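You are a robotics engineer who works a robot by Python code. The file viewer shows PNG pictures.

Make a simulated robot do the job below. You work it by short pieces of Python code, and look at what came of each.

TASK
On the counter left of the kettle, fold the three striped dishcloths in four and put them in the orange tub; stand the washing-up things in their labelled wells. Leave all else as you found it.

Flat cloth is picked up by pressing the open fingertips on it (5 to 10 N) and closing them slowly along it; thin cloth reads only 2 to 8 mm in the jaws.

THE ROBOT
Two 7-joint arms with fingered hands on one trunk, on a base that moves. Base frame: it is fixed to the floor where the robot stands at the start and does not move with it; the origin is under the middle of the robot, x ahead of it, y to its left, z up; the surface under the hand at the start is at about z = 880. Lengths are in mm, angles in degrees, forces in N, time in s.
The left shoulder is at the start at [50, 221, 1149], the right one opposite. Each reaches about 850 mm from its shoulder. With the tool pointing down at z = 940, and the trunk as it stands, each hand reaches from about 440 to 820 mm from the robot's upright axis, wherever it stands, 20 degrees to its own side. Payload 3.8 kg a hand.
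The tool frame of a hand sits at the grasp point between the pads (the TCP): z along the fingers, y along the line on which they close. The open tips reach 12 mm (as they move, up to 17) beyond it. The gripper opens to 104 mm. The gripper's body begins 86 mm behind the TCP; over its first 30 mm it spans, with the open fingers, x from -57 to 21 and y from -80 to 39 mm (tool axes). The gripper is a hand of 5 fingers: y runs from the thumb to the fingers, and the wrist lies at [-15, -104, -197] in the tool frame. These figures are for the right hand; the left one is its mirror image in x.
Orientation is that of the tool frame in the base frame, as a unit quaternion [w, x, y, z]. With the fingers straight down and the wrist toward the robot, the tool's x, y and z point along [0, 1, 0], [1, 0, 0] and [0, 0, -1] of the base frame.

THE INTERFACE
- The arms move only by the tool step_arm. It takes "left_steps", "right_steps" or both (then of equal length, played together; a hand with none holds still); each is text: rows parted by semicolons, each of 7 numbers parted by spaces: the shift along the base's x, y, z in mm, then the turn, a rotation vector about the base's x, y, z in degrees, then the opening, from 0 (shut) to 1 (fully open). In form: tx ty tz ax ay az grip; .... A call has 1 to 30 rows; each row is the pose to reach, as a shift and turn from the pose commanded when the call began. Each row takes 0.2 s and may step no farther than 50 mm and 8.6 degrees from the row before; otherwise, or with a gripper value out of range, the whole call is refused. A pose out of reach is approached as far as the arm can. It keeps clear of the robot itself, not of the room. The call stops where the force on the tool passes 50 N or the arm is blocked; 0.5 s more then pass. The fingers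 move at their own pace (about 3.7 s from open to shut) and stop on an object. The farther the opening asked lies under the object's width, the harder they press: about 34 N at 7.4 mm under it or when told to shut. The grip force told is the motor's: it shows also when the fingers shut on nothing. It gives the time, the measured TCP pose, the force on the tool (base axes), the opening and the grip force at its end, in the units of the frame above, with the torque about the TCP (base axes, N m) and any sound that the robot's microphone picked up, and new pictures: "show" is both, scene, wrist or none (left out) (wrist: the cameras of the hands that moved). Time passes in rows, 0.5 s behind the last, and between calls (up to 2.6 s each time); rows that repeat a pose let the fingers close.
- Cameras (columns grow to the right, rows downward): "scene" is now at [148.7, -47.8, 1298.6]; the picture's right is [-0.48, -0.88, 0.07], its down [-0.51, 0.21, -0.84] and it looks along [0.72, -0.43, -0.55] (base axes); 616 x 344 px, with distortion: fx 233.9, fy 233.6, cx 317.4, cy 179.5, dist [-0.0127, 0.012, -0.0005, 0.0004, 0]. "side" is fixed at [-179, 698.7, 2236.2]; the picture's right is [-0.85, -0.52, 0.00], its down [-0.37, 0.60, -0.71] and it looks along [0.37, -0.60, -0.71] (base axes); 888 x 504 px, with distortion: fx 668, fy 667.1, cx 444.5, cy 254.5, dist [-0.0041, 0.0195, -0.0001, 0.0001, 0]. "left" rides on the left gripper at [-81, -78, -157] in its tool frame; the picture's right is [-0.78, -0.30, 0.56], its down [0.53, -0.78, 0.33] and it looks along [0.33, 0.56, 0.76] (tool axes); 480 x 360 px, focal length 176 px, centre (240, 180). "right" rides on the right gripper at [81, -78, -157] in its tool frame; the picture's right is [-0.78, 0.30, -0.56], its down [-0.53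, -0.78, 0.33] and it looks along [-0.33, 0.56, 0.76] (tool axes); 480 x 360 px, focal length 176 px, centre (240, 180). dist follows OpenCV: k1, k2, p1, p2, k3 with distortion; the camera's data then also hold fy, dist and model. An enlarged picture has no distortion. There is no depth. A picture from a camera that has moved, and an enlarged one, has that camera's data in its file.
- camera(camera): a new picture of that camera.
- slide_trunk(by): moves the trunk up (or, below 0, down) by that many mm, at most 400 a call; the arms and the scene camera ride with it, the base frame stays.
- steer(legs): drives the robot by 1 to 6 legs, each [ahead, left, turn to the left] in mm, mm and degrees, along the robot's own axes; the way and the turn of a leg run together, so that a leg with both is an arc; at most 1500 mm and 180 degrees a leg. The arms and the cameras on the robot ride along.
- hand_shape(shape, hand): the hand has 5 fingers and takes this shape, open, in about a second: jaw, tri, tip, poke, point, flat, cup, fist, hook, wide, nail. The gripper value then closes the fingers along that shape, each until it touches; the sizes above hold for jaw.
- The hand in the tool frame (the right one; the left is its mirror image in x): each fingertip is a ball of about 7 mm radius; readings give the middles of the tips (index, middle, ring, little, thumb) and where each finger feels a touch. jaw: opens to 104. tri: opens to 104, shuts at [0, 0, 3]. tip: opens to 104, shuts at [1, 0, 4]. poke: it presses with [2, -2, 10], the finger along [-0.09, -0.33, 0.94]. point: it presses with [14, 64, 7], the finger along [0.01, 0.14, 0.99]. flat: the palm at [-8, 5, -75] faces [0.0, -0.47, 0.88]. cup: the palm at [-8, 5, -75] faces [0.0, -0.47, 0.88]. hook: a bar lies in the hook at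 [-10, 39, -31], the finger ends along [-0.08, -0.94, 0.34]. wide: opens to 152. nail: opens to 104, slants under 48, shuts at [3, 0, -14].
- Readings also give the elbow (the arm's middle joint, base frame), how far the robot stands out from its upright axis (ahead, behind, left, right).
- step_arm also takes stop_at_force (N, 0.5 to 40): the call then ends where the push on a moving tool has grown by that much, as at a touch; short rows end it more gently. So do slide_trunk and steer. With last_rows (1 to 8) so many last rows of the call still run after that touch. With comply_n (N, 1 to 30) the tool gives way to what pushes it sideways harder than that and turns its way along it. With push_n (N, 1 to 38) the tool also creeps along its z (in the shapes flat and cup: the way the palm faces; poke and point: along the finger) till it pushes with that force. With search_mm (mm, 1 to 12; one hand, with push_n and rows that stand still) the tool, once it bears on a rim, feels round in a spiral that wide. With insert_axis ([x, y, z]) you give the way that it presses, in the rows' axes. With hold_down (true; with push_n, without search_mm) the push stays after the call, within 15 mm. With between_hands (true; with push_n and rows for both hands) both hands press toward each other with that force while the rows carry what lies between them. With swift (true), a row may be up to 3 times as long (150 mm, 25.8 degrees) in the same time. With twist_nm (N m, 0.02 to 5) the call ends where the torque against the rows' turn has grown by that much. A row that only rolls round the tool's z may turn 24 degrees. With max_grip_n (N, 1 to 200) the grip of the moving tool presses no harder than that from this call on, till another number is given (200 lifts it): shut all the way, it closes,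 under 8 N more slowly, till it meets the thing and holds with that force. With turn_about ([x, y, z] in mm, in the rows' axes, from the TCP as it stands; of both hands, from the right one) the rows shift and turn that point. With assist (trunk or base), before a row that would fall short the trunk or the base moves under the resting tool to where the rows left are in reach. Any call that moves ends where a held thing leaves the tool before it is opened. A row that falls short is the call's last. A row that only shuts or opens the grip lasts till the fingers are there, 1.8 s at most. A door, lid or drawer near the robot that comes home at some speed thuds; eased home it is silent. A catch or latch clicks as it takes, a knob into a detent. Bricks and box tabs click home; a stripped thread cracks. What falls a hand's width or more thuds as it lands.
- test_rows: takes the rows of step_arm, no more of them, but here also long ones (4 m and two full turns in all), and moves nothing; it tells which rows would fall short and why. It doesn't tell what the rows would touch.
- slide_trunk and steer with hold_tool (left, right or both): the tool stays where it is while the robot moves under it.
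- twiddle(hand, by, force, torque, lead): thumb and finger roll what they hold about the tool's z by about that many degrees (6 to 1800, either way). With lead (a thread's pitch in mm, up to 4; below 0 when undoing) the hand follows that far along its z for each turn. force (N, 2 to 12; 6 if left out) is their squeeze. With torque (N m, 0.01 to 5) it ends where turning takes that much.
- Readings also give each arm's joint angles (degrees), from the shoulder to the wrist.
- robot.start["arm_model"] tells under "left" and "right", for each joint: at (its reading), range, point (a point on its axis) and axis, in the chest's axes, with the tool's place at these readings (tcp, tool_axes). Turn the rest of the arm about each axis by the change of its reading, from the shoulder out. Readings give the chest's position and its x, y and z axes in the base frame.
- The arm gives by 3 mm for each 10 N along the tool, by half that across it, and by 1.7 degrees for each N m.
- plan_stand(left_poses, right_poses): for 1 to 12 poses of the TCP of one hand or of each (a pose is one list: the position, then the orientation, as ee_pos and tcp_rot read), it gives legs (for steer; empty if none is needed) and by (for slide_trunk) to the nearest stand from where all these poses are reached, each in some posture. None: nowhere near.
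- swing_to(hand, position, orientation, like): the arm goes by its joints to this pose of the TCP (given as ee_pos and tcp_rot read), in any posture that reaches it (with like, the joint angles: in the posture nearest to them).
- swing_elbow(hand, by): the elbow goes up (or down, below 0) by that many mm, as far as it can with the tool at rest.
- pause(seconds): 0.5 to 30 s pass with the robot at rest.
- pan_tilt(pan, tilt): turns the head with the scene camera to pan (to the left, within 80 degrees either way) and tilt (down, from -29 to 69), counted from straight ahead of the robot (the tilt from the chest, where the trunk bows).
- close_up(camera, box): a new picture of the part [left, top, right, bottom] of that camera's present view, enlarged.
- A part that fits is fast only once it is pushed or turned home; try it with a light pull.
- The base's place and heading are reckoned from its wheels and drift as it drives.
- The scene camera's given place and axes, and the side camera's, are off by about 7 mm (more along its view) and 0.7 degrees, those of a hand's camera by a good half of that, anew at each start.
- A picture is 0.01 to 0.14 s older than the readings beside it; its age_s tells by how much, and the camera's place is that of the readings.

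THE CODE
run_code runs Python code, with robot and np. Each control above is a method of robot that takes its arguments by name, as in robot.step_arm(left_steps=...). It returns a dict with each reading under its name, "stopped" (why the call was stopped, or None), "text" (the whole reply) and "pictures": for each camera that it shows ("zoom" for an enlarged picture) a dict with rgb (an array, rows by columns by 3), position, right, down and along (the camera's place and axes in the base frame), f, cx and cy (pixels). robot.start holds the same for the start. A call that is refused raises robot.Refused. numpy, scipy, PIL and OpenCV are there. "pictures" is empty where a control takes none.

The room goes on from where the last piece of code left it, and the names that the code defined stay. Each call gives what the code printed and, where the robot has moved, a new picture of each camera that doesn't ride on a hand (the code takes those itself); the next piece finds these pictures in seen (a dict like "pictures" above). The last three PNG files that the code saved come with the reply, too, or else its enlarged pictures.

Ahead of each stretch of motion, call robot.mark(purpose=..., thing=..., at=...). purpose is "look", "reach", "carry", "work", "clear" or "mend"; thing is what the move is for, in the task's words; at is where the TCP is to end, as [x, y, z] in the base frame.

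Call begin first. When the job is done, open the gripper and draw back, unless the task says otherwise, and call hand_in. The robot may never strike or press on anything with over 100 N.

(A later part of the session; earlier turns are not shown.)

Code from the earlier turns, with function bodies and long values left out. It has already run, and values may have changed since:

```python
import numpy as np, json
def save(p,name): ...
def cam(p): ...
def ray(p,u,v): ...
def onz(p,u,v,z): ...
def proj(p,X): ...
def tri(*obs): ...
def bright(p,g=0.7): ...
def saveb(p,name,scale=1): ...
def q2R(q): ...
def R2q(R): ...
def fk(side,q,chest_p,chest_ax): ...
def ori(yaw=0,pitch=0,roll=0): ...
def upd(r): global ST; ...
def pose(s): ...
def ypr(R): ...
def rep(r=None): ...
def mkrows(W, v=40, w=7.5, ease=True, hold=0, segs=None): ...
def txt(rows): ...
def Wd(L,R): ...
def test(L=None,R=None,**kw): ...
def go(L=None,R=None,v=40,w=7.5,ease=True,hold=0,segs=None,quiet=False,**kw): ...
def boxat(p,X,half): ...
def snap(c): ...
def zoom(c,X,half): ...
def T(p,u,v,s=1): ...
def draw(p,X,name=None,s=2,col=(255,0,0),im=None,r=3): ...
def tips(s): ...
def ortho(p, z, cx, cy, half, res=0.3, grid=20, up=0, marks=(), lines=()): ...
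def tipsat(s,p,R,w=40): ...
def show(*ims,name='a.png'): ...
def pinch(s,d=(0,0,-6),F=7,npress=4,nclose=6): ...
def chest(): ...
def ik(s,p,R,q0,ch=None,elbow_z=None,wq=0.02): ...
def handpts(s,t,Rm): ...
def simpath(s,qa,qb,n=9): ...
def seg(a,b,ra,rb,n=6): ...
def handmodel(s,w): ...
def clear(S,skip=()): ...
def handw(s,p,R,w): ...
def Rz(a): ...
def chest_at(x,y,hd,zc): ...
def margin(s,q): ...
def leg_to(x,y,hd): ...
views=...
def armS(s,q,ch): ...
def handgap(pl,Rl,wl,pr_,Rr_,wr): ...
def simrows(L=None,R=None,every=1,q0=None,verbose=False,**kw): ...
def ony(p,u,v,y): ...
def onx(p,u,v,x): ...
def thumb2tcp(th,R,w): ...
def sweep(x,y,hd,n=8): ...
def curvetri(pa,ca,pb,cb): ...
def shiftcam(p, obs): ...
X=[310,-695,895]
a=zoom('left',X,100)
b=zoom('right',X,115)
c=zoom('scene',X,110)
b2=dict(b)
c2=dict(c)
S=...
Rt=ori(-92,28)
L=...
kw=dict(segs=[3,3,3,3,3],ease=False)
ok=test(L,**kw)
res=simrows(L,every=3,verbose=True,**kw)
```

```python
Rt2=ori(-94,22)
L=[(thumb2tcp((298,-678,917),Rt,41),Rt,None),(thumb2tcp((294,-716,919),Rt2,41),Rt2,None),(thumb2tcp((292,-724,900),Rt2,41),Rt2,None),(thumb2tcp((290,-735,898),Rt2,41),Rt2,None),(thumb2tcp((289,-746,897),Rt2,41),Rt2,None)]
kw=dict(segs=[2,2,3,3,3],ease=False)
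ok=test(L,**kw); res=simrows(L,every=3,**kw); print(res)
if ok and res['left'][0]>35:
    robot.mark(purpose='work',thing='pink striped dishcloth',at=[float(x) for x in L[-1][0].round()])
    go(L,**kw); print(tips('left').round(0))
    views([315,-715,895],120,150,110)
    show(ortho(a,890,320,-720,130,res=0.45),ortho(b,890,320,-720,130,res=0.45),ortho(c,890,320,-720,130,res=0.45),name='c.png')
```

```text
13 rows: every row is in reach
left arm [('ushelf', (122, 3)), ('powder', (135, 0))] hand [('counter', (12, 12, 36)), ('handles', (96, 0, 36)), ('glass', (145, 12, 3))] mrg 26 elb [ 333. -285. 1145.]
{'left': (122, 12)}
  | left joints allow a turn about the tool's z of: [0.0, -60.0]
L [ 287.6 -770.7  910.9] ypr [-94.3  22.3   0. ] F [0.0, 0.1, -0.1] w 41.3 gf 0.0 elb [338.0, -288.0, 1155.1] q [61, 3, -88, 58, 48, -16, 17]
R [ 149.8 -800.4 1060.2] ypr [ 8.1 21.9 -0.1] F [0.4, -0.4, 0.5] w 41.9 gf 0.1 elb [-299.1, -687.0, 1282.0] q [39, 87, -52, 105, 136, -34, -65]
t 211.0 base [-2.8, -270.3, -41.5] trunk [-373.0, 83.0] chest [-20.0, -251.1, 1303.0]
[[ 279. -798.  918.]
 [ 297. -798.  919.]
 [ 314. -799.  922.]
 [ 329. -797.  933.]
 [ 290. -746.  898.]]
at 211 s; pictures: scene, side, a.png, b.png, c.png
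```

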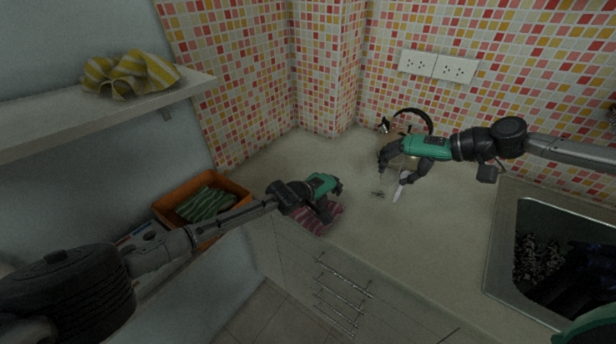

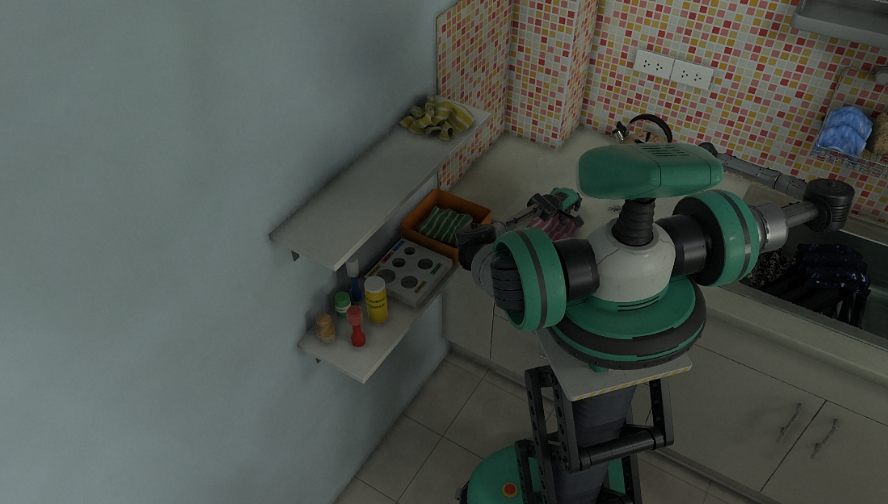

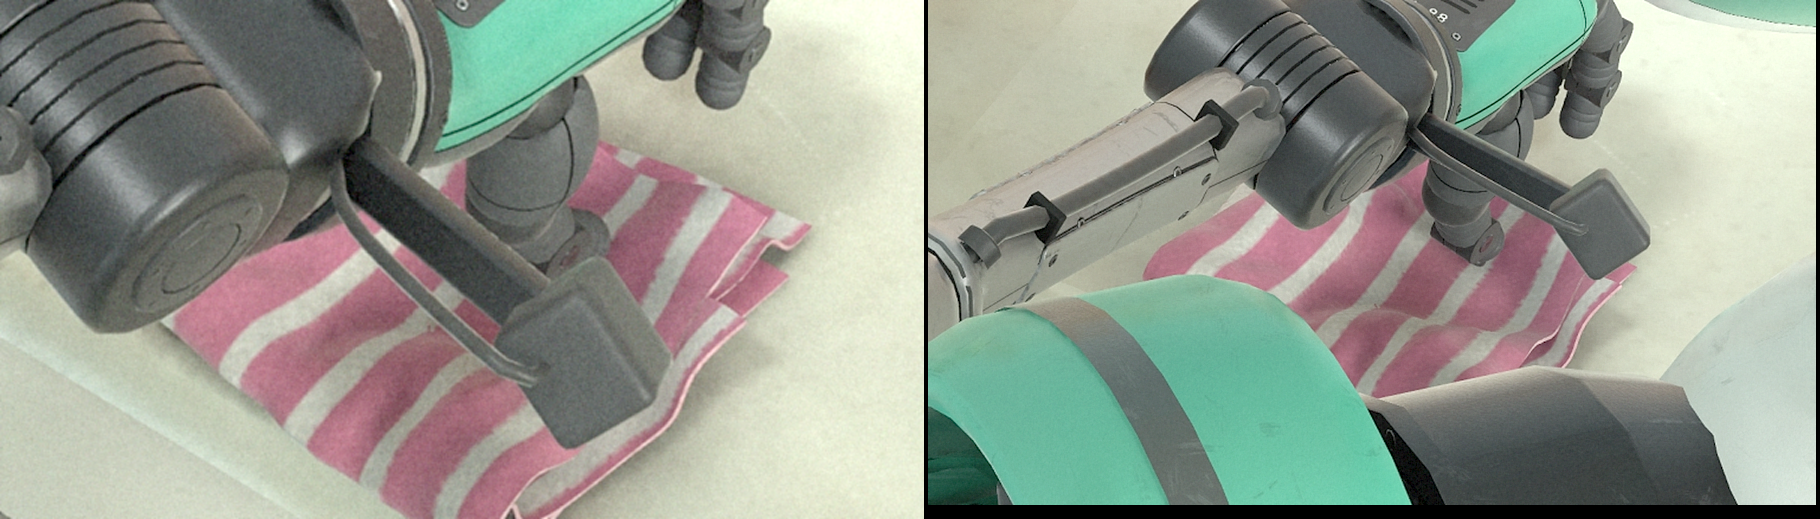

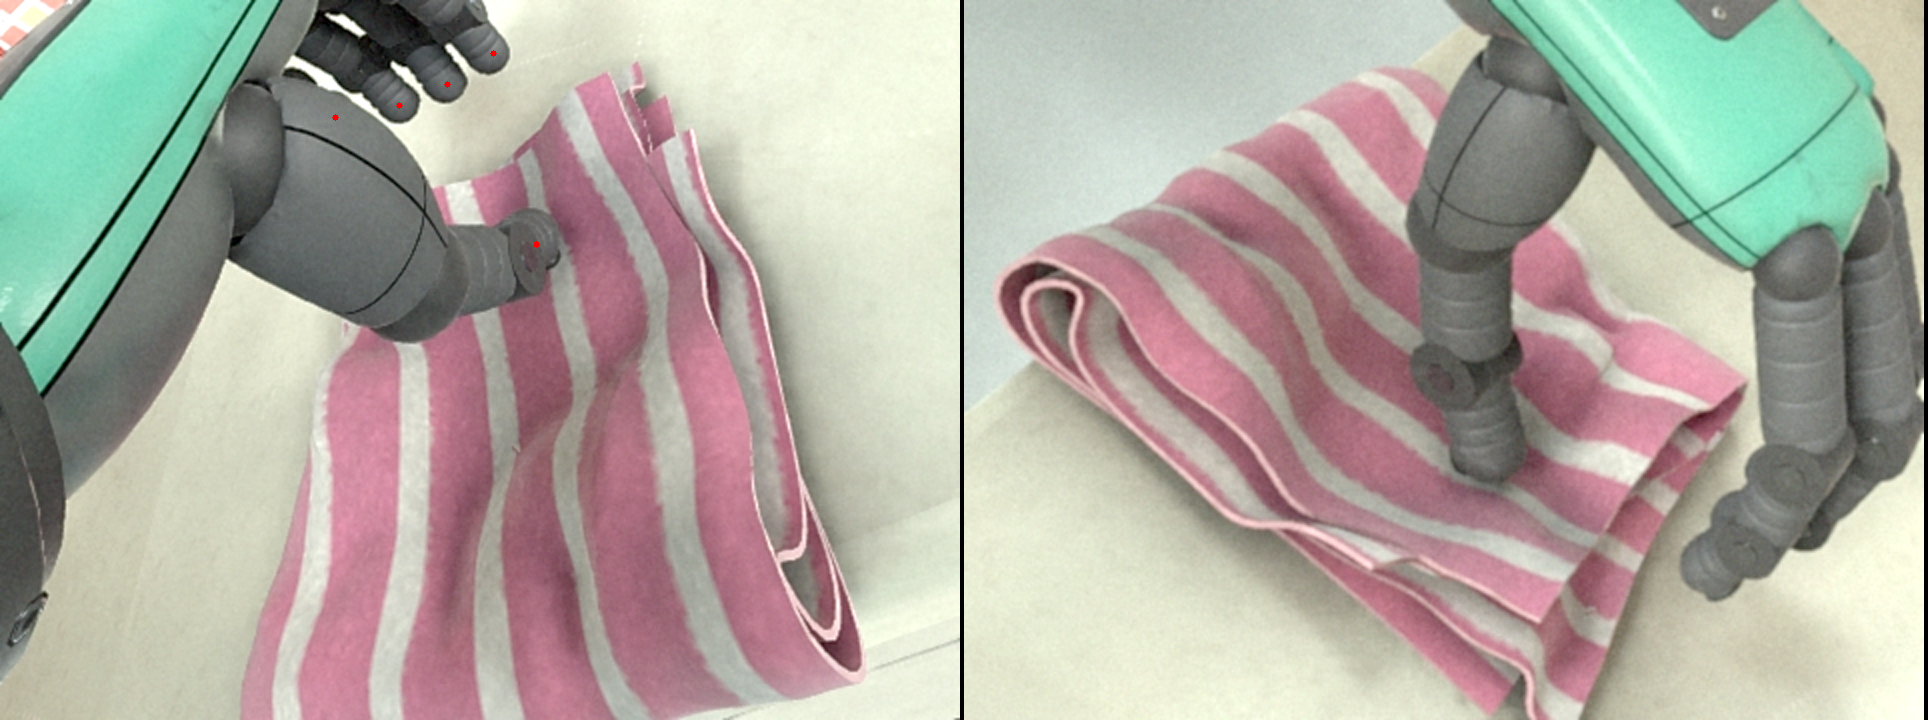

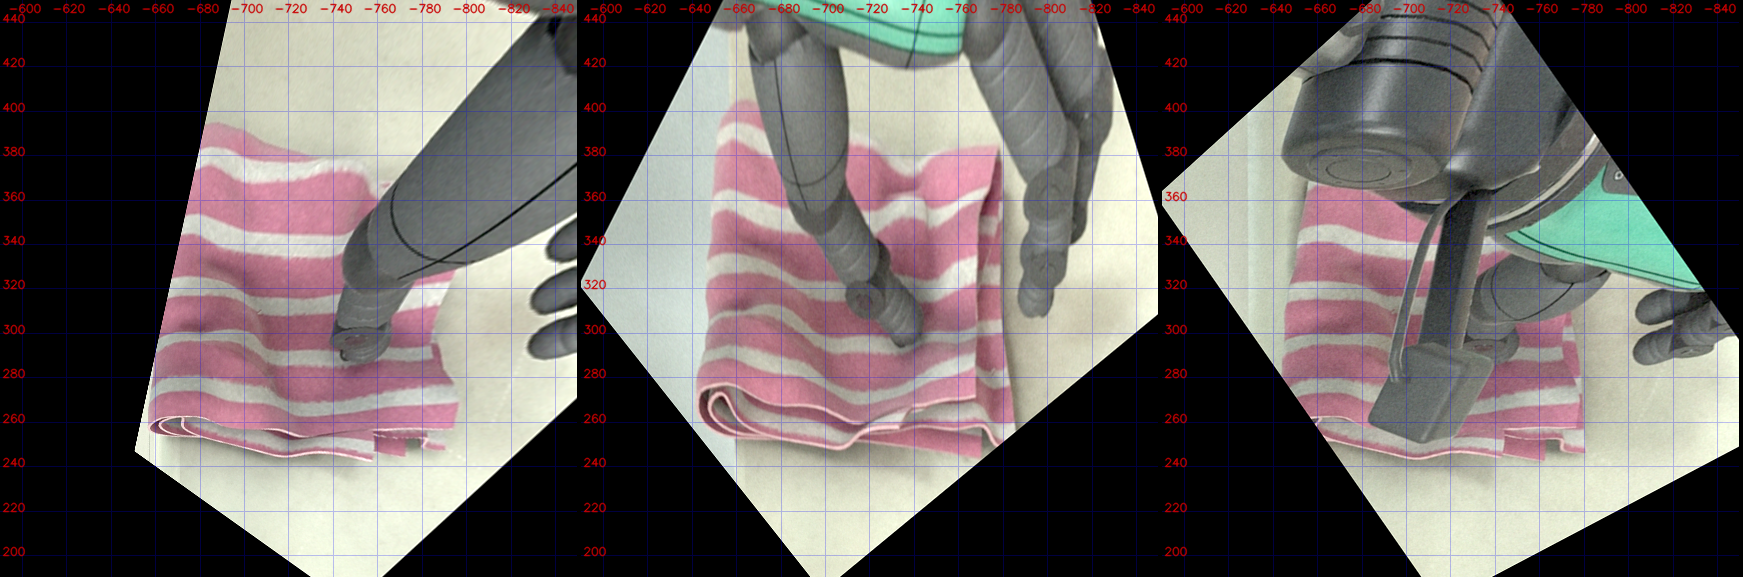

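```python
Rt3=ori(-87,24)
L=[(thumb2tcp((290,-745,893.5),Rt2,41),Rt2,None),(thumb2tcp((290,-744.5,893),Rt2,41),Rt2,None),(thumb2tcp((294,-720,893),Rt3,41),Rt3,None)]
kw=dict(segs=[2,2,6],ease=False)
ok=test(L,**kw)
if ok:
    robot.mark(purpose='work',thing='pink striped dishcloth',at=[float(x) for x in L[-1][0].round()])
    go(L,push_n=4,**kw); print(tips('left').round(0))
    views([315,-695,895],120,150,110)
    show(ortho(a,890,320,-700,130,res=0.45),ortho(b,890,320,-700,130,res=0.45),ortho(c,890,320,-700,130,res=0.45),name='c.png')
```

```text
10 rows: every row is in reach
  | left joints allow a turn about the tool's z of: [10.0, -40.0]
L [ 293.1 -749.9  902.7] ypr [-87.1  24.2   0.2] F [-0.7, -2.0, 8.1] w 41.6 gf 0.1 elb [322.9, -252.1, 1106.0] q [47, 6, -73, 67, 21, -23, 29]
R [ 149.3 -799.9 1060.6] ypr [ 8.1 22.  -0.2] F [0.2, -0.2, 0.3] w 41.9 gf 0.0 elb [-299.1, -687.0, 1282.0] q [39, 87, -52, 105, 136, -34, -65]
t 213.5 base [-2.8, -270.3, -41.5] trunk [-373.0, 83.0] chest [-20.6, -250.1, 1303.1]
[[ 288. -777.  911.]
 [ 306. -775.  911.]
 [ 323. -774.  914.]
 [ 338. -770.  926.]
 [ 292. -728.  891.]]
at 213 s; pictures: scene, side, a.png, b.png, c.png
```

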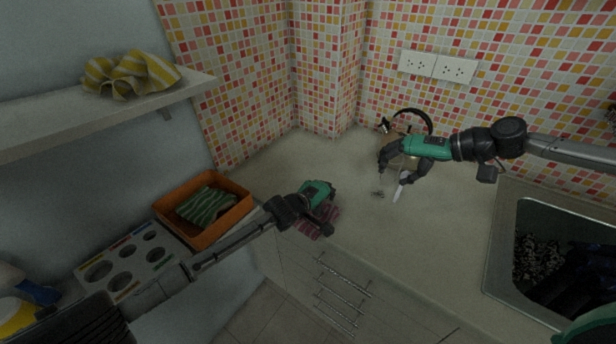

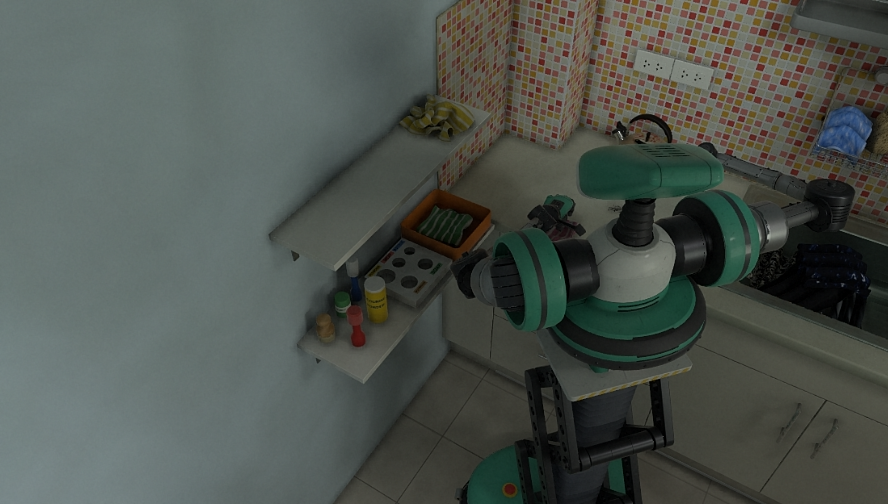

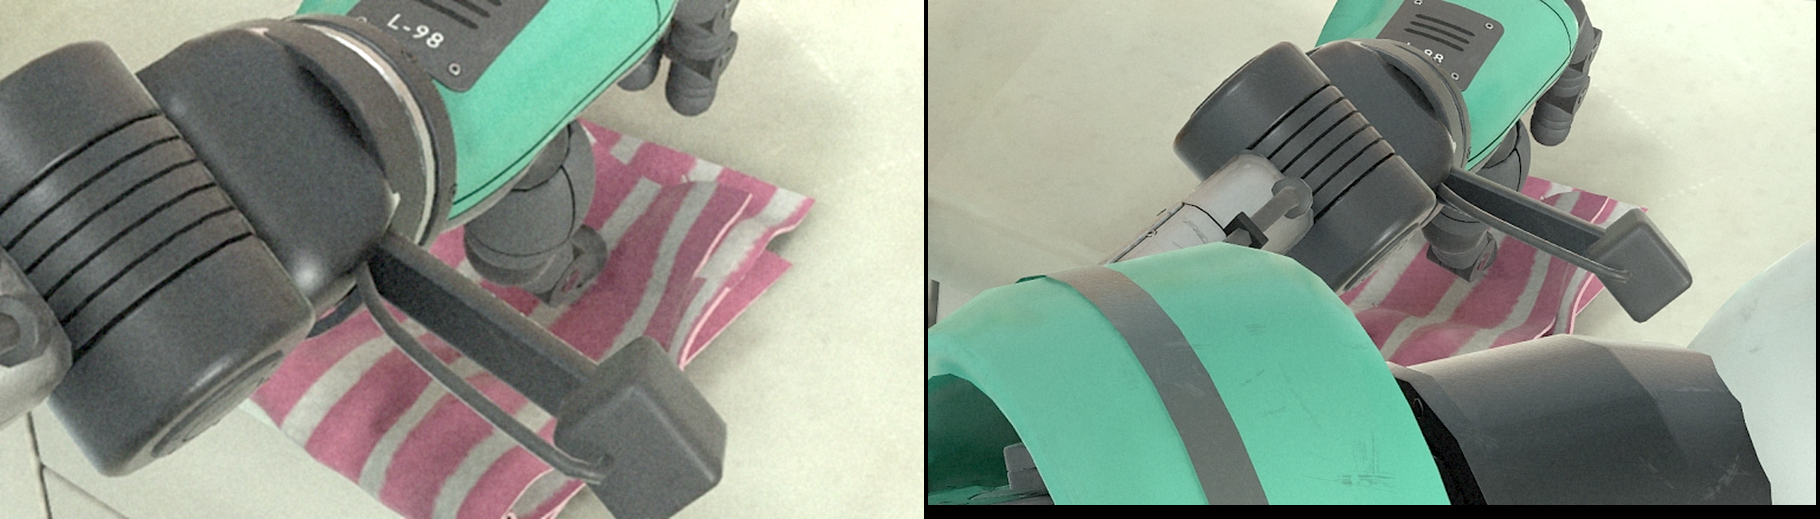

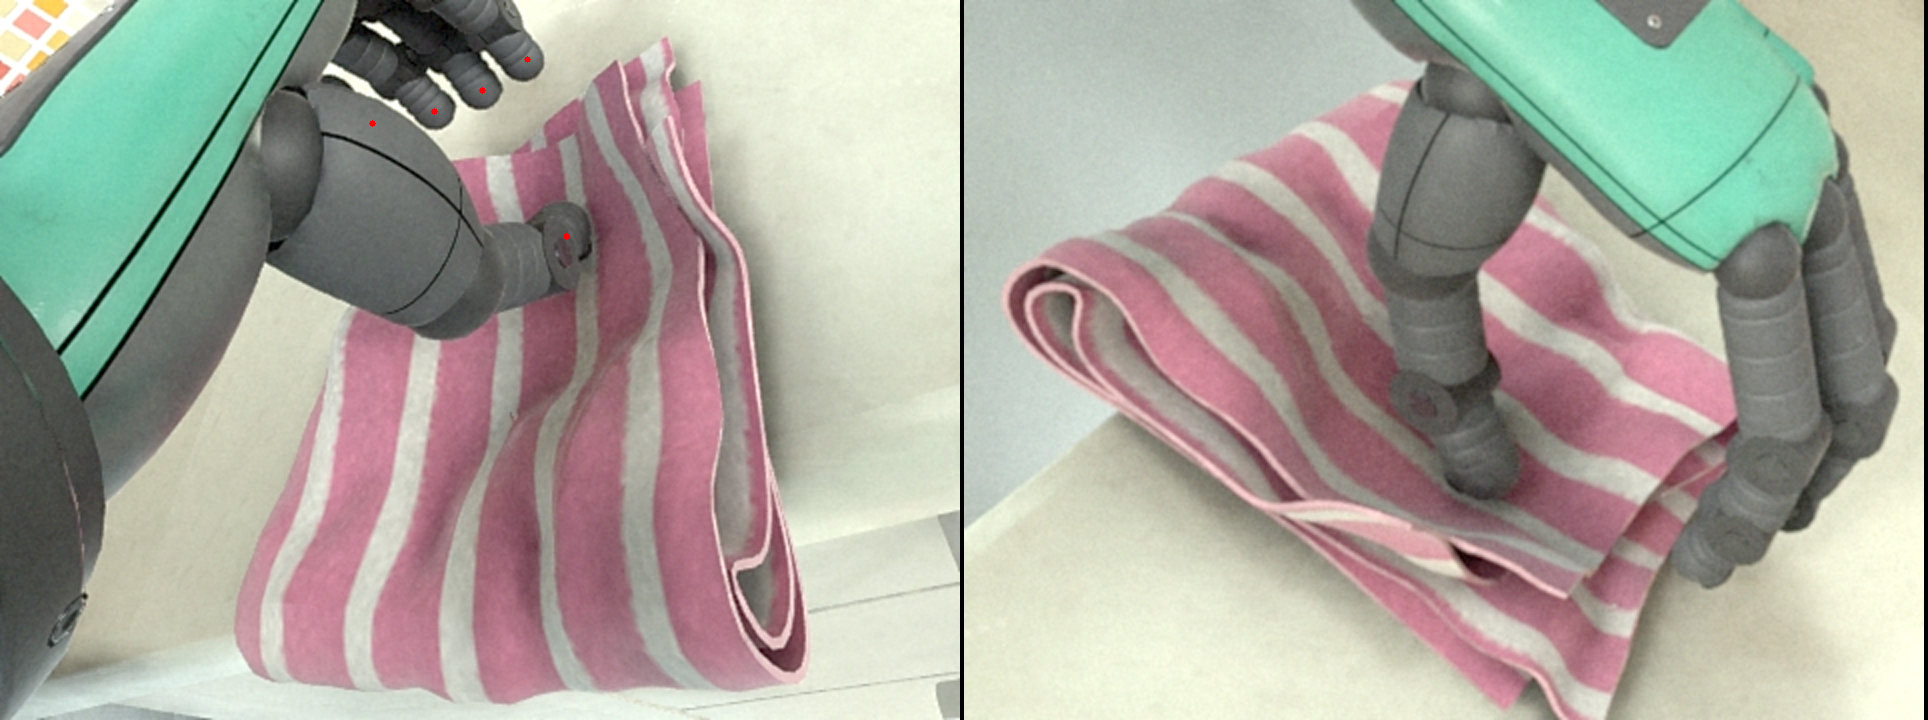

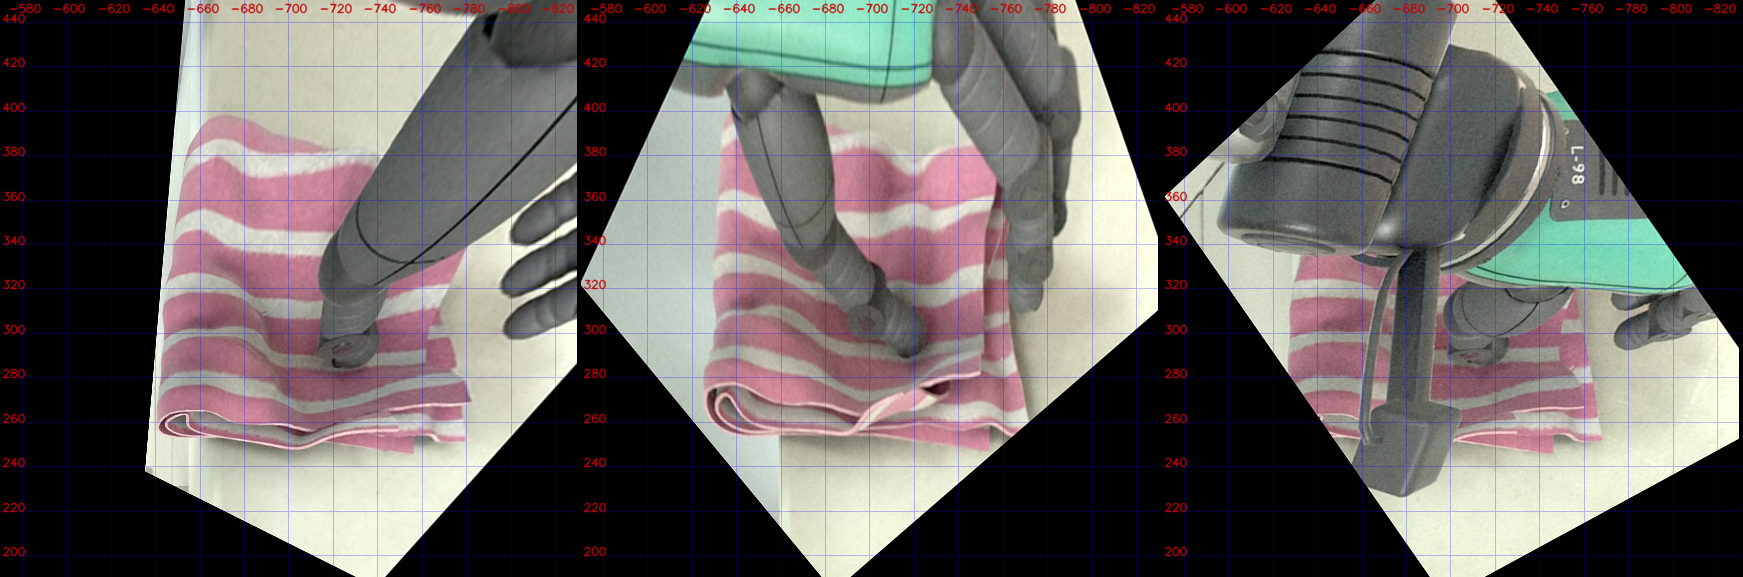

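```python
pl,Rl=pose('left'); Rg=ori(-92,66)
L=[(pl+[0,8,0],None,None),(pl+[2,9,22],None,0.45),(thumb2tcp((310,-650,930),ori(-90,36),62),ori(-90,36),0.6),(thumb2tcp((320,-598,885),ori(-92,54),76),ori(-92,54),0.74),(thumb2tcp((322,-602,826),Rg,79),Rg,0.76)]
kw=dict(v=28,segs=[3,2,2,2,2])
ok=test(L,**kw); res=simrows(L,every=2,verbose=True,**kw); print(res)
if ok and res['left'][0]>35:
    robot.mark(purpose='reach',thing='pink striped dishcloth',at=[float(x) for x in L[-1][0].round()])
    go(L,**kw); print(tips('left').round(0))
    views([320,-680,890],120,150,110)
```

```text
13 rows: every row is in reach
0 [ 293. -748.  903.] [ 47.   7. -73.  67.  21. -23.  29.] [ 323. -250. 1106.] 0
2 [ 293. -743.  903.] [ 47.   8. -72.  69.  20. -24.  29.] [ 325. -244. 1104.] 0
4 [ 294. -741.  917.] [ 48.   9. -72.  72.  21. -26.  29.] [ 331. -241. 1108.] 0
6 [ 303. -710.  947.] [ 44.  18. -69.  84.  19. -24.  30.] [ 351. -196. 1101.] 0
8 [ 315. -649.  948.] [ 28.  29. -60.  94.  12.  -5.  26.] [ 335. -113. 1071.] 0
10 [ 320. -619.  909.] [ 18.  26. -54.  81.  11.  24.  18.] [ 298.  -95. 1046.] 0
12 [ 321. -617.  871.] [ 19.  18. -55.  62.  10.  44.  17.] [ 278. -129. 1037.] 0
12 [ 321. -617.  871.] [ 19.  18. -55.  62.  10.  44.  17.] [ 278. -129. 1037.] 0
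left arm [('lshelf', (82, 12)), ('holder', (95, 10))] hand [('counter', (2, 0, 36)), ('handles', (55, 12, 36)), ('lshelf', (85, 12, 64))] mrg 30 elb [ 278. -129. 1037.]
{'left': (82, 2)}
  | left joints allow a turn about the tool's z of: [230.0, -60.0]
L [ 323.4 -616.4  865. ] ypr [-91.6  66.1  -0.4] F [0.1, -0.7, 0.3] w 78.7 gf 0.2 elb [268.0, -131.0, 1032.1] q [17, 16, -50, 60, 4, 45, 20]
R [ 149.7 -800.3 1060.5] ypr [ 8.  21.9 -0.1] F [0.4, 0.1, 0.3] w 41.9 gf 0.1 elb [-299.1, -687.0, 1282.0] q [39, 87, -52, 105, 136, -34, -65]
t 216.6 base [-2.8, -270.2, -41.5] trunk [-373.0, 83.0] chest [-20.1, -250.9, 1302.9]
[[ 316. -638.  906.]
 [ 335. -639.  906.]
 [ 351. -637.  907.]
 [ 365. -624.  913.]
 [ 323. -600.  821.]]
at 217 s; pictures: scene, side, a.png, b.png
```

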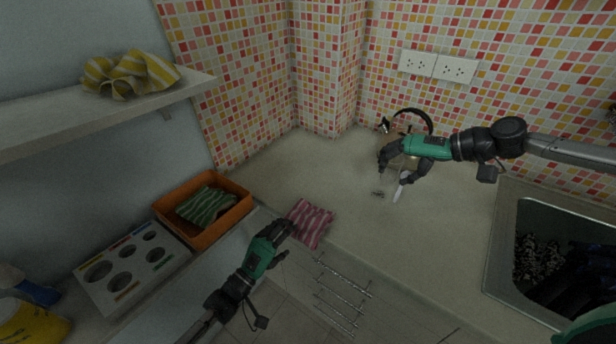

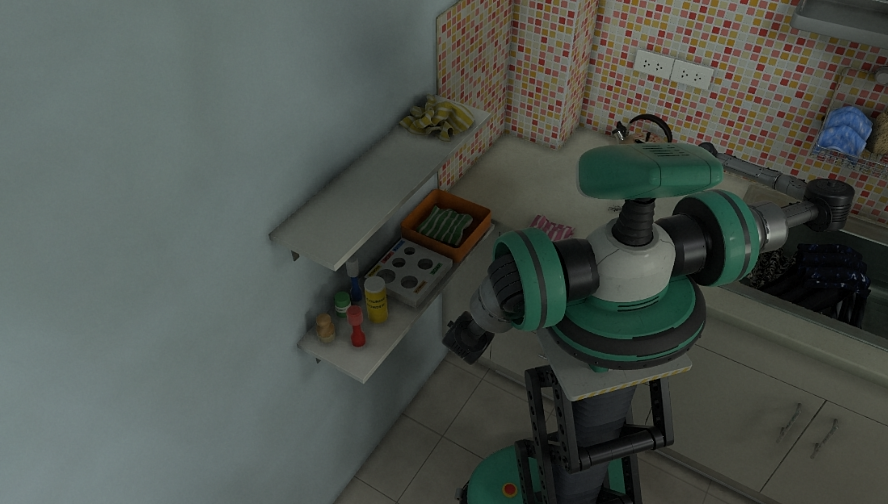

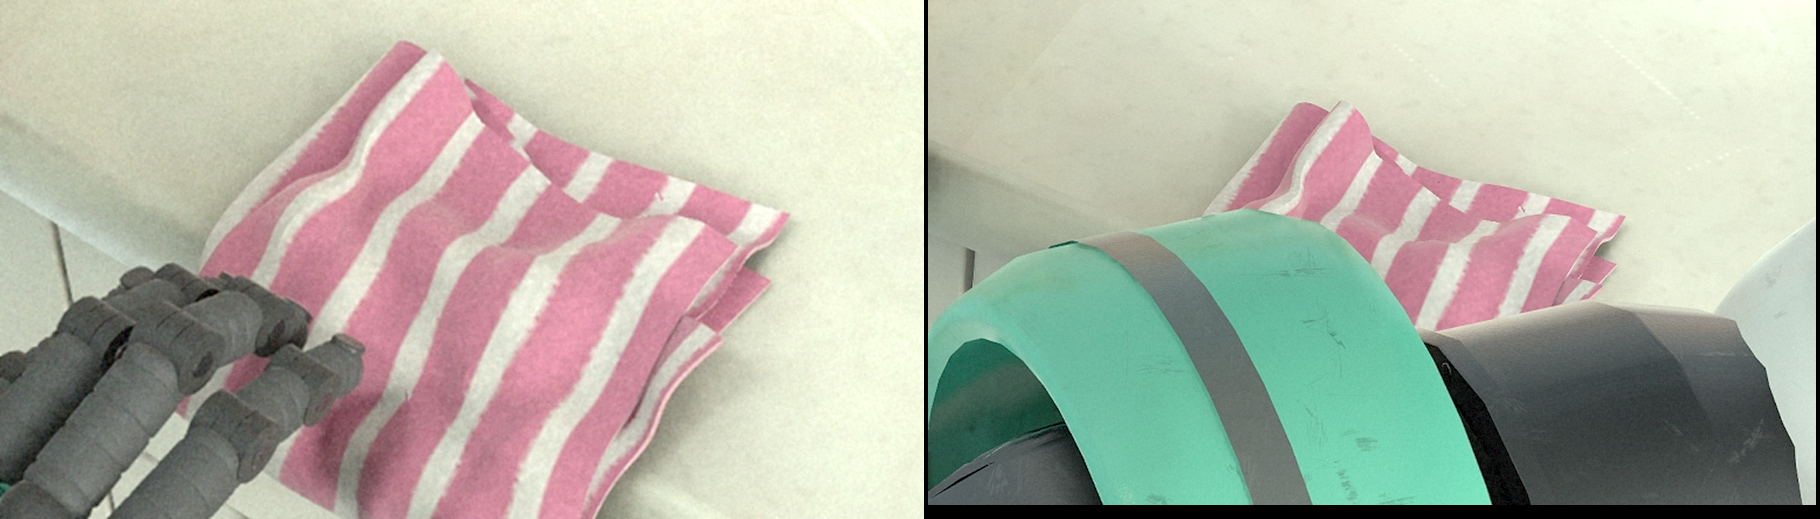

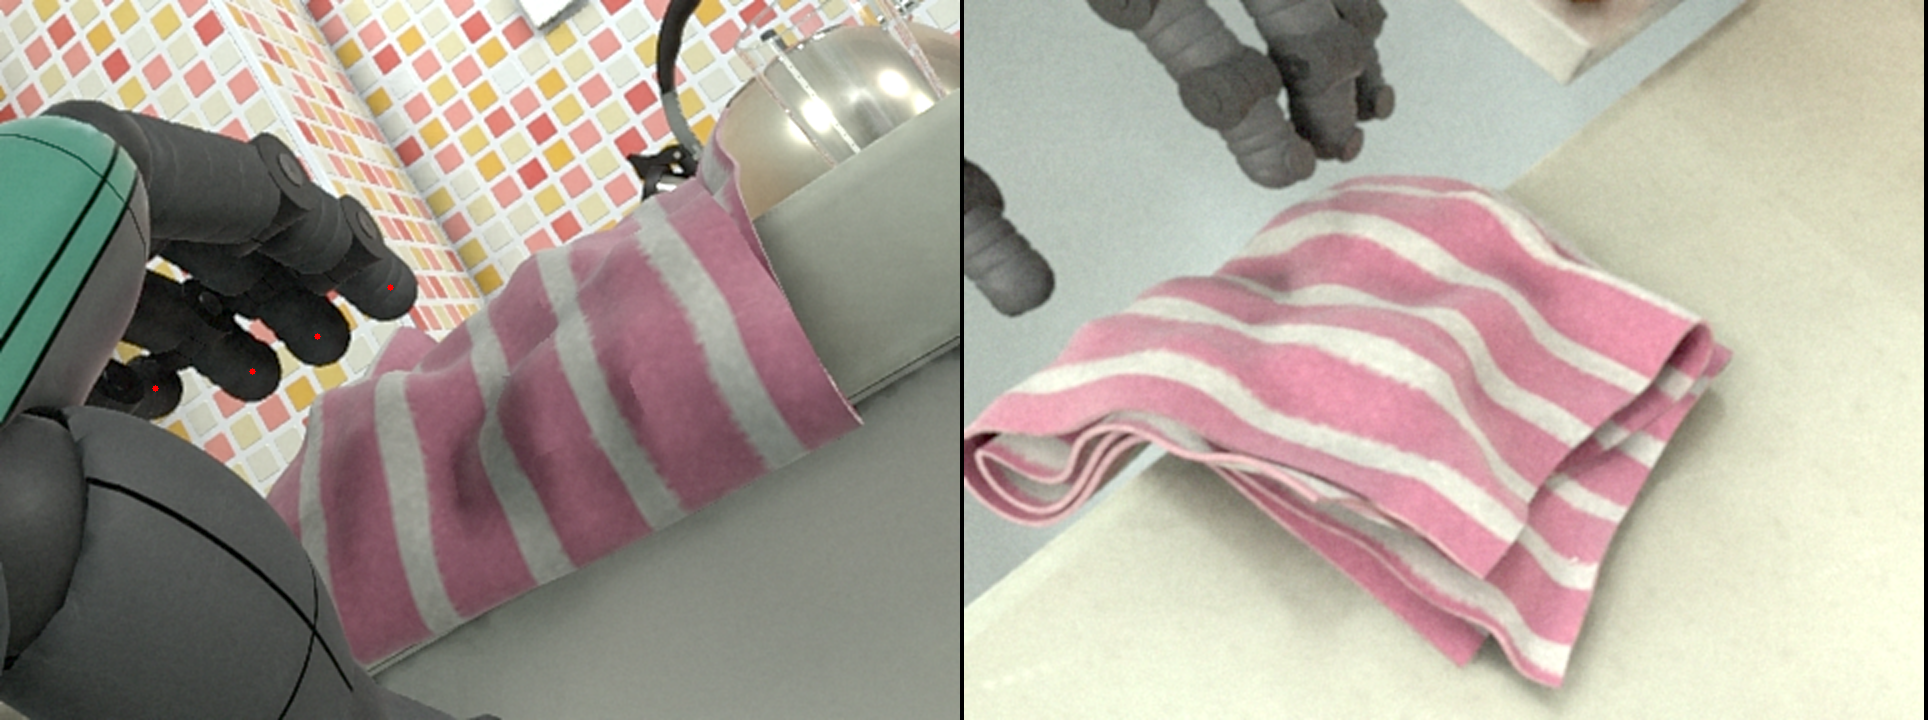

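```python
a=zoom('left',[320,-640,865],110); b=zoom('right',[300,-650,870],110); c=zoom('scene',[310,-660,870],120)
tp=tips('left')
b2=dict(b); b2['position']=np.array(b['position'])+[-6.1,-9.9,-0.4]
c2=dict(c); c2['position']=np.array(c['position'])+[-3.2,-6.1,7.2]
show(draw(a,tp),draw(b2,tp)); show(draw(c2,tp,s=1.5),name='b.png')
```

```text
at 217 s; pictures: a.png, b.png
```

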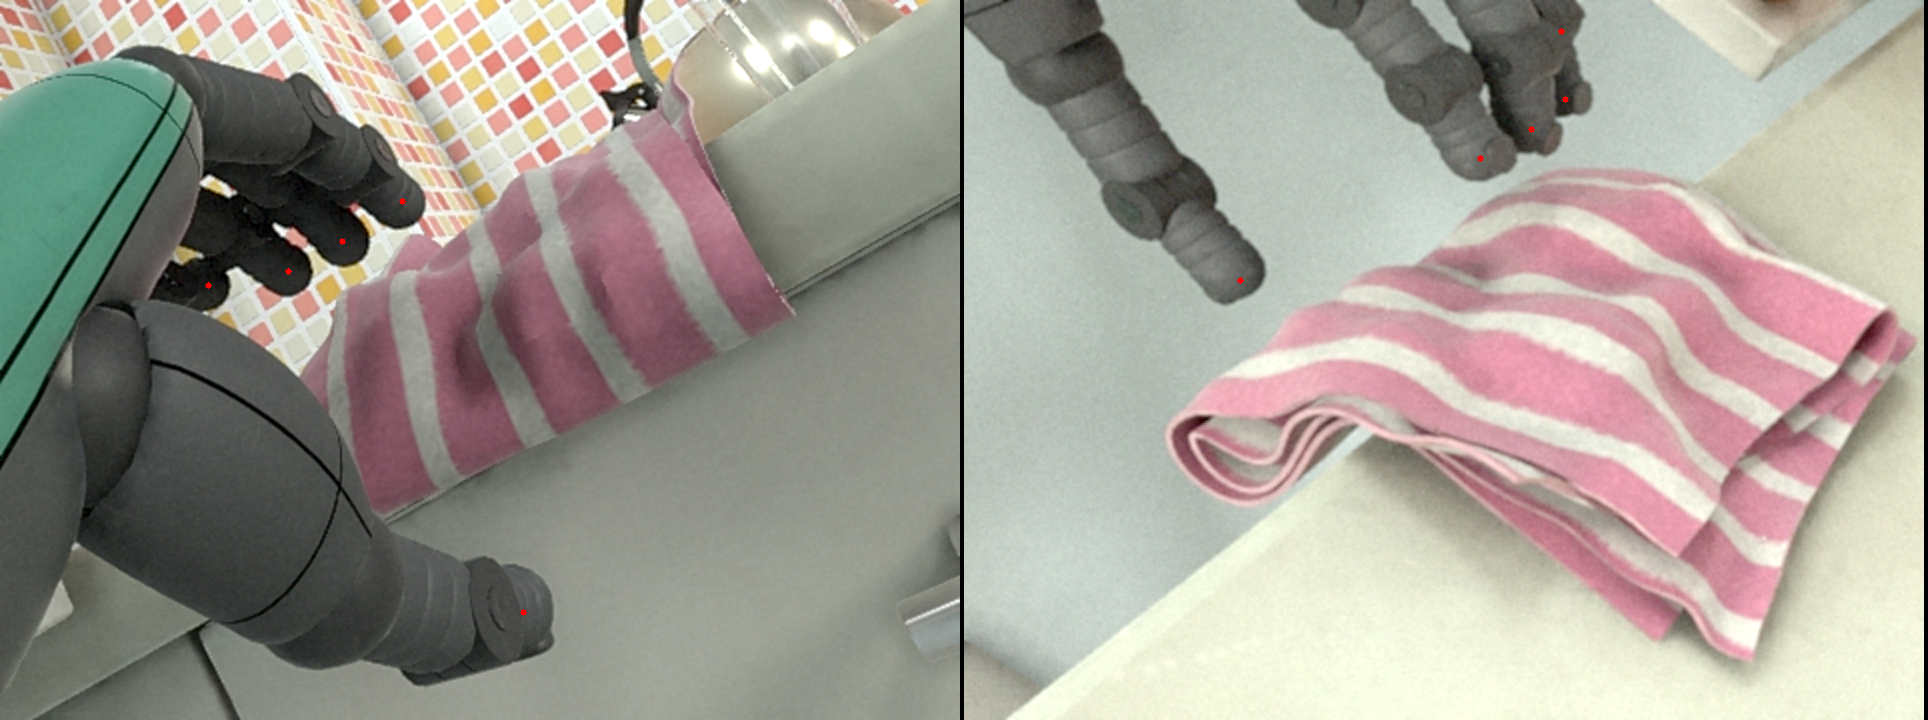

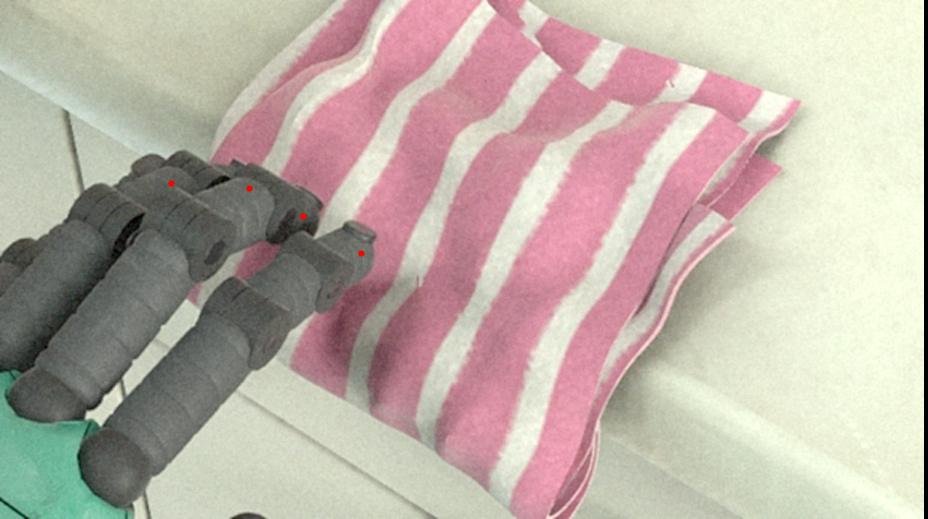

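```python
loop=(np.array([(1320,398),(1260,410),(1200,412),(1175,420),(1167,440),(1180,470),(1215,495),(1250,503),(1290,490),(1320,445)])-[964,0])/2
print([r_ for r_ in curvetri(a,np.array([(795,314),(770,270),(740,225)])/2,b2,loop)])
print('s1',tri(T(a,732,346,2),T(c2,495,495,1.5)),'s2',tri(T(a,632,395,2),T(c2,425,443,1.5)),'s3',tri(T(a,542,441,2),T(c2,358,405,1.5)),'s4',tri(T(a,447,484,2),T(c2,283,358,1.5)))
print([onx(b2,u,v,262).round(0).tolist() for u,v in loop])
```

```text
[(array([ 256.3, -650. ,  839.3]), [0.0, 0.0]), (array([ 255.8, -656. ,  849.7]), [0.0, 0.0]), (array([ 255.2, -638.5,  861.2]), [0.0, 0.0])]
s1 (array([ 271.3, -633.5,  841.9]), [2.0, 2.0]) s2 (array([ 294.7, -635.1,  842.7]), [2.1, 2.1]) s3 (array([ 316.3, -633.9,  843.2]), [1.5, 1.5]) s4 (array([ 340.8, -633.1,  845. ]), [1.5, 1.5])
[[262.0, -652.0, 874.0], [262.0, -642.0, 860.0], [262.0, -632.0, 848.0], [262.0, -628.0, 841.0], [262.0, -628.0, 834.0], [262.0, -633.0, 828.0], [262.0, -642.0, 828.0], [262.0, -649.0, 832.0], [262.0, -655.0, 844.0], [262.0, -656.0, 861.0]]
at 217 s; pictures: none, as the robot has not moved
```

```python
Rg=ori(-92,66)
L=[(thumb2tcp(t,Rg,w),Rg,w/104) for t,w in [((321,-649,824),84),((320,-649,845),70),((320,-646,863),46),((320,-643,876),22),((320,-642,881),0)]]
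kw=dict(segs=[3,3,4,4,3],ease=False,hold=2)
ok=test(L,**kw); res=simrows(L,every=2,**kw); print(res)
if ok:
    robot.mark(purpose='reach',thing='pink striped dishcloth',at=[float(x) for x in L[-1][0].round()])
    go(L,max_grip_n=14,**kw)
    print(tips('left').round(0))
    views([320,-680,890],120,150,110)
```

```text
19 rows: every row is in reach
left arm [('lshelf', (81, 0)), ('holder', (95, 0))] hand [('counter', (8, 4, 36)), ('handles', (51, 2, 38)), ('lshelf', (84, 0, 64))] mrg 31 elb [ 270. -140. 1034.]
{'left': (81, 8)}
  | left_mean force: [0.15, -0.81, 0.18]
  | right_mean force: [0.52, -0.2, 0.32]
  | left joints allow a turn about the tool's z of: [240.0, -50.0]
L [ 319.7 -641.6  889.4] ypr [-91.6  65.9  -0.5] F [0.1, -0.8, 0.3] w 0.0 gf 9.0 elb [270.0, -140.1, 1034.1] q [19, 15, -50, 63, 3, 40, 21]
R [ 149.7 -800.3 1060.4] ypr [ 8.  21.9 -0.1] F [0.6, -0.2, 0.3] w 41.9 gf 0.0 elb [-299.1, -687.0, 1282.0] q [39, 87, -52, 105, 136, -34, -65]
t 220.8 base [-2.8, -270.3, -41.5] trunk [-373.0, 83.0] chest [-20.0, -250.9, 1302.9]
[[ 314. -647.  892.]
 [ 331. -649.  891.]
 [ 348. -643.  888.]
 [ 362. -633.  896.]
 [ 319. -641.  877.]]
at 221 s; pictures: scene, side, a.png, b.png
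```

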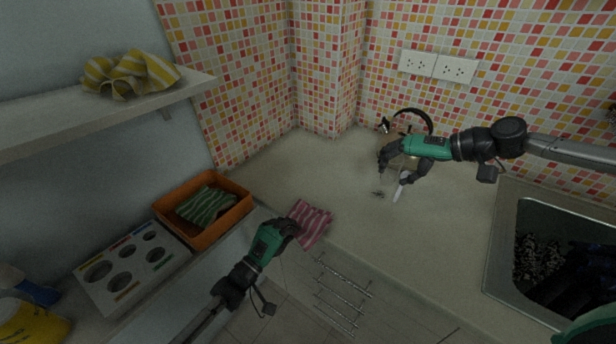

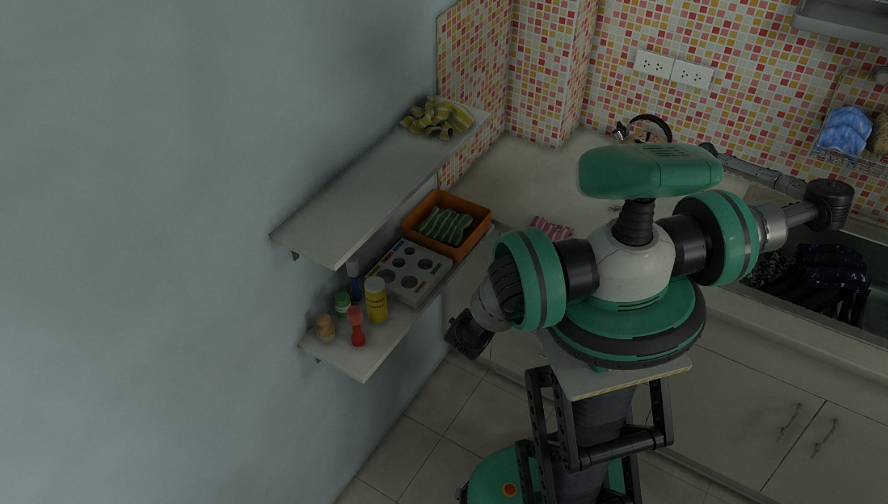

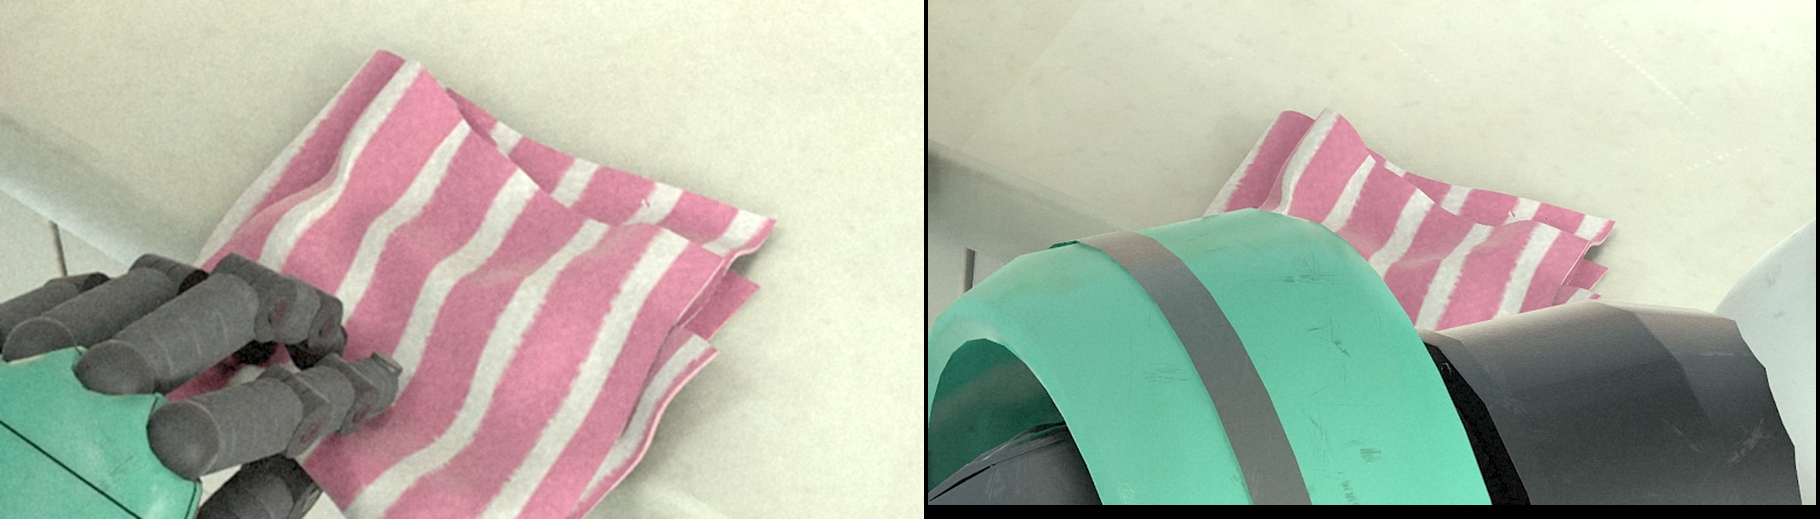

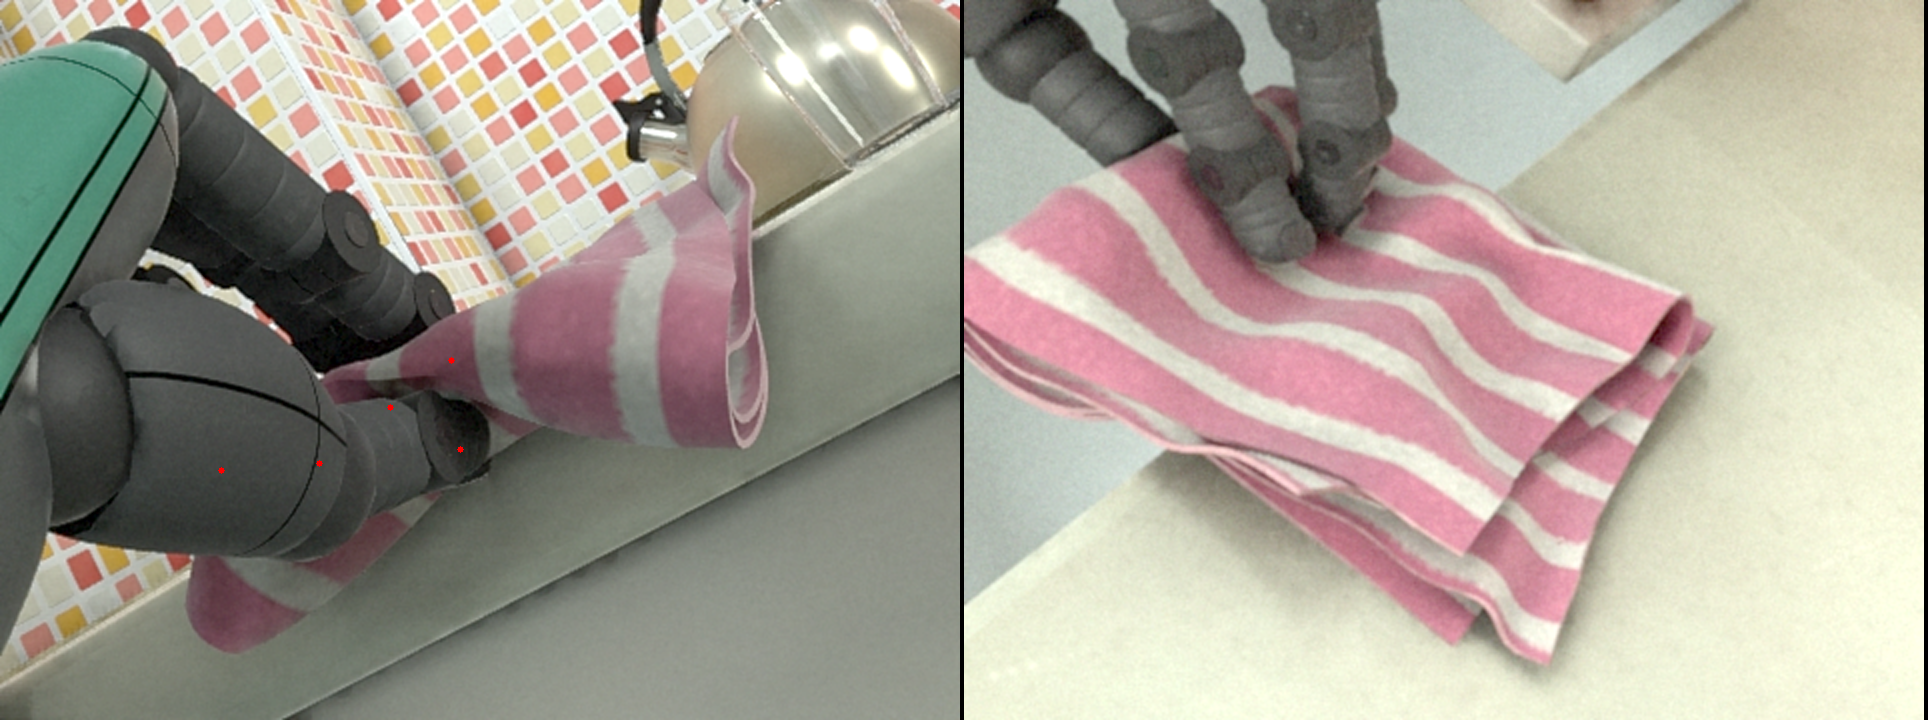

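```python
L=[((325,-645,945),ori(-87,58),None),((355,-648,1025),ori(-74,42),None),((465,-592,1072),ori(-38,40),None),((585,-542,1070),ori(-8,44),None)]
kw=dict(v=30,w=6)
ok=test(L,**kw); res=simrows(L,every=2,verbose=True,**kw); print(res)
```

```text
18 rows: every row is in reach
0 [ 320. -643.  904.] [ 17.  17. -49.  70.   4.  33.  20.] [ 272. -128. 1033.] 0
2 [ 327. -645.  955.] [ 14.  21. -45.  90.   4.   9.  20.] [ 274. -103. 1034.] 0
4 [ 343. -648. 1007.] [ 16.  20. -42. 104.   4. -21.  21.] [ 280. -110. 1037.] 0
6 [ 367. -646. 1036.] [ 15.  14. -37. 108.  -4. -34.  24.] [ 259. -130. 1028.] 0
8 [ 401. -628. 1057.] [ 12.   8. -32. 111. -16. -42.  28.] [ 231. -145. 1021.] 0
10 [ 442. -604. 1070.] [ 11.   2. -28. 112. -29. -50.  32.] [ 211. -162. 1019.] 0
12 [ 484. -584. 1072.] [ 12.  -2. -25. 109. -40. -54.  38.] [ 204. -181. 1021.] 0
14 [ 529. -564. 1072.] [ 15.  -4. -22. 102. -51. -58.  47.] [ 209. -199. 1028.] 0
16 [ 573. -546. 1070.] [ 20.  -5. -20.  94. -61. -61.  56.] [ 225. -216. 1037.] 0
17 [ 585. -542. 1070.] [ 22.  -5. -19.  92. -63. -62.  58.] [ 229. -221. 1040.] 0
left arm [('lshelf', (88, 0)), ('holder', (99, 0))] hand [('counter', (20, 0, 36)), ('brk2', (31, 17, 5)), ('ushelf', (71, 14, 57))] mrg 18 elb [ 229. -221. 1040.]
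{'left': (88, 20)}
at 221 s; pictures: scene, side
```

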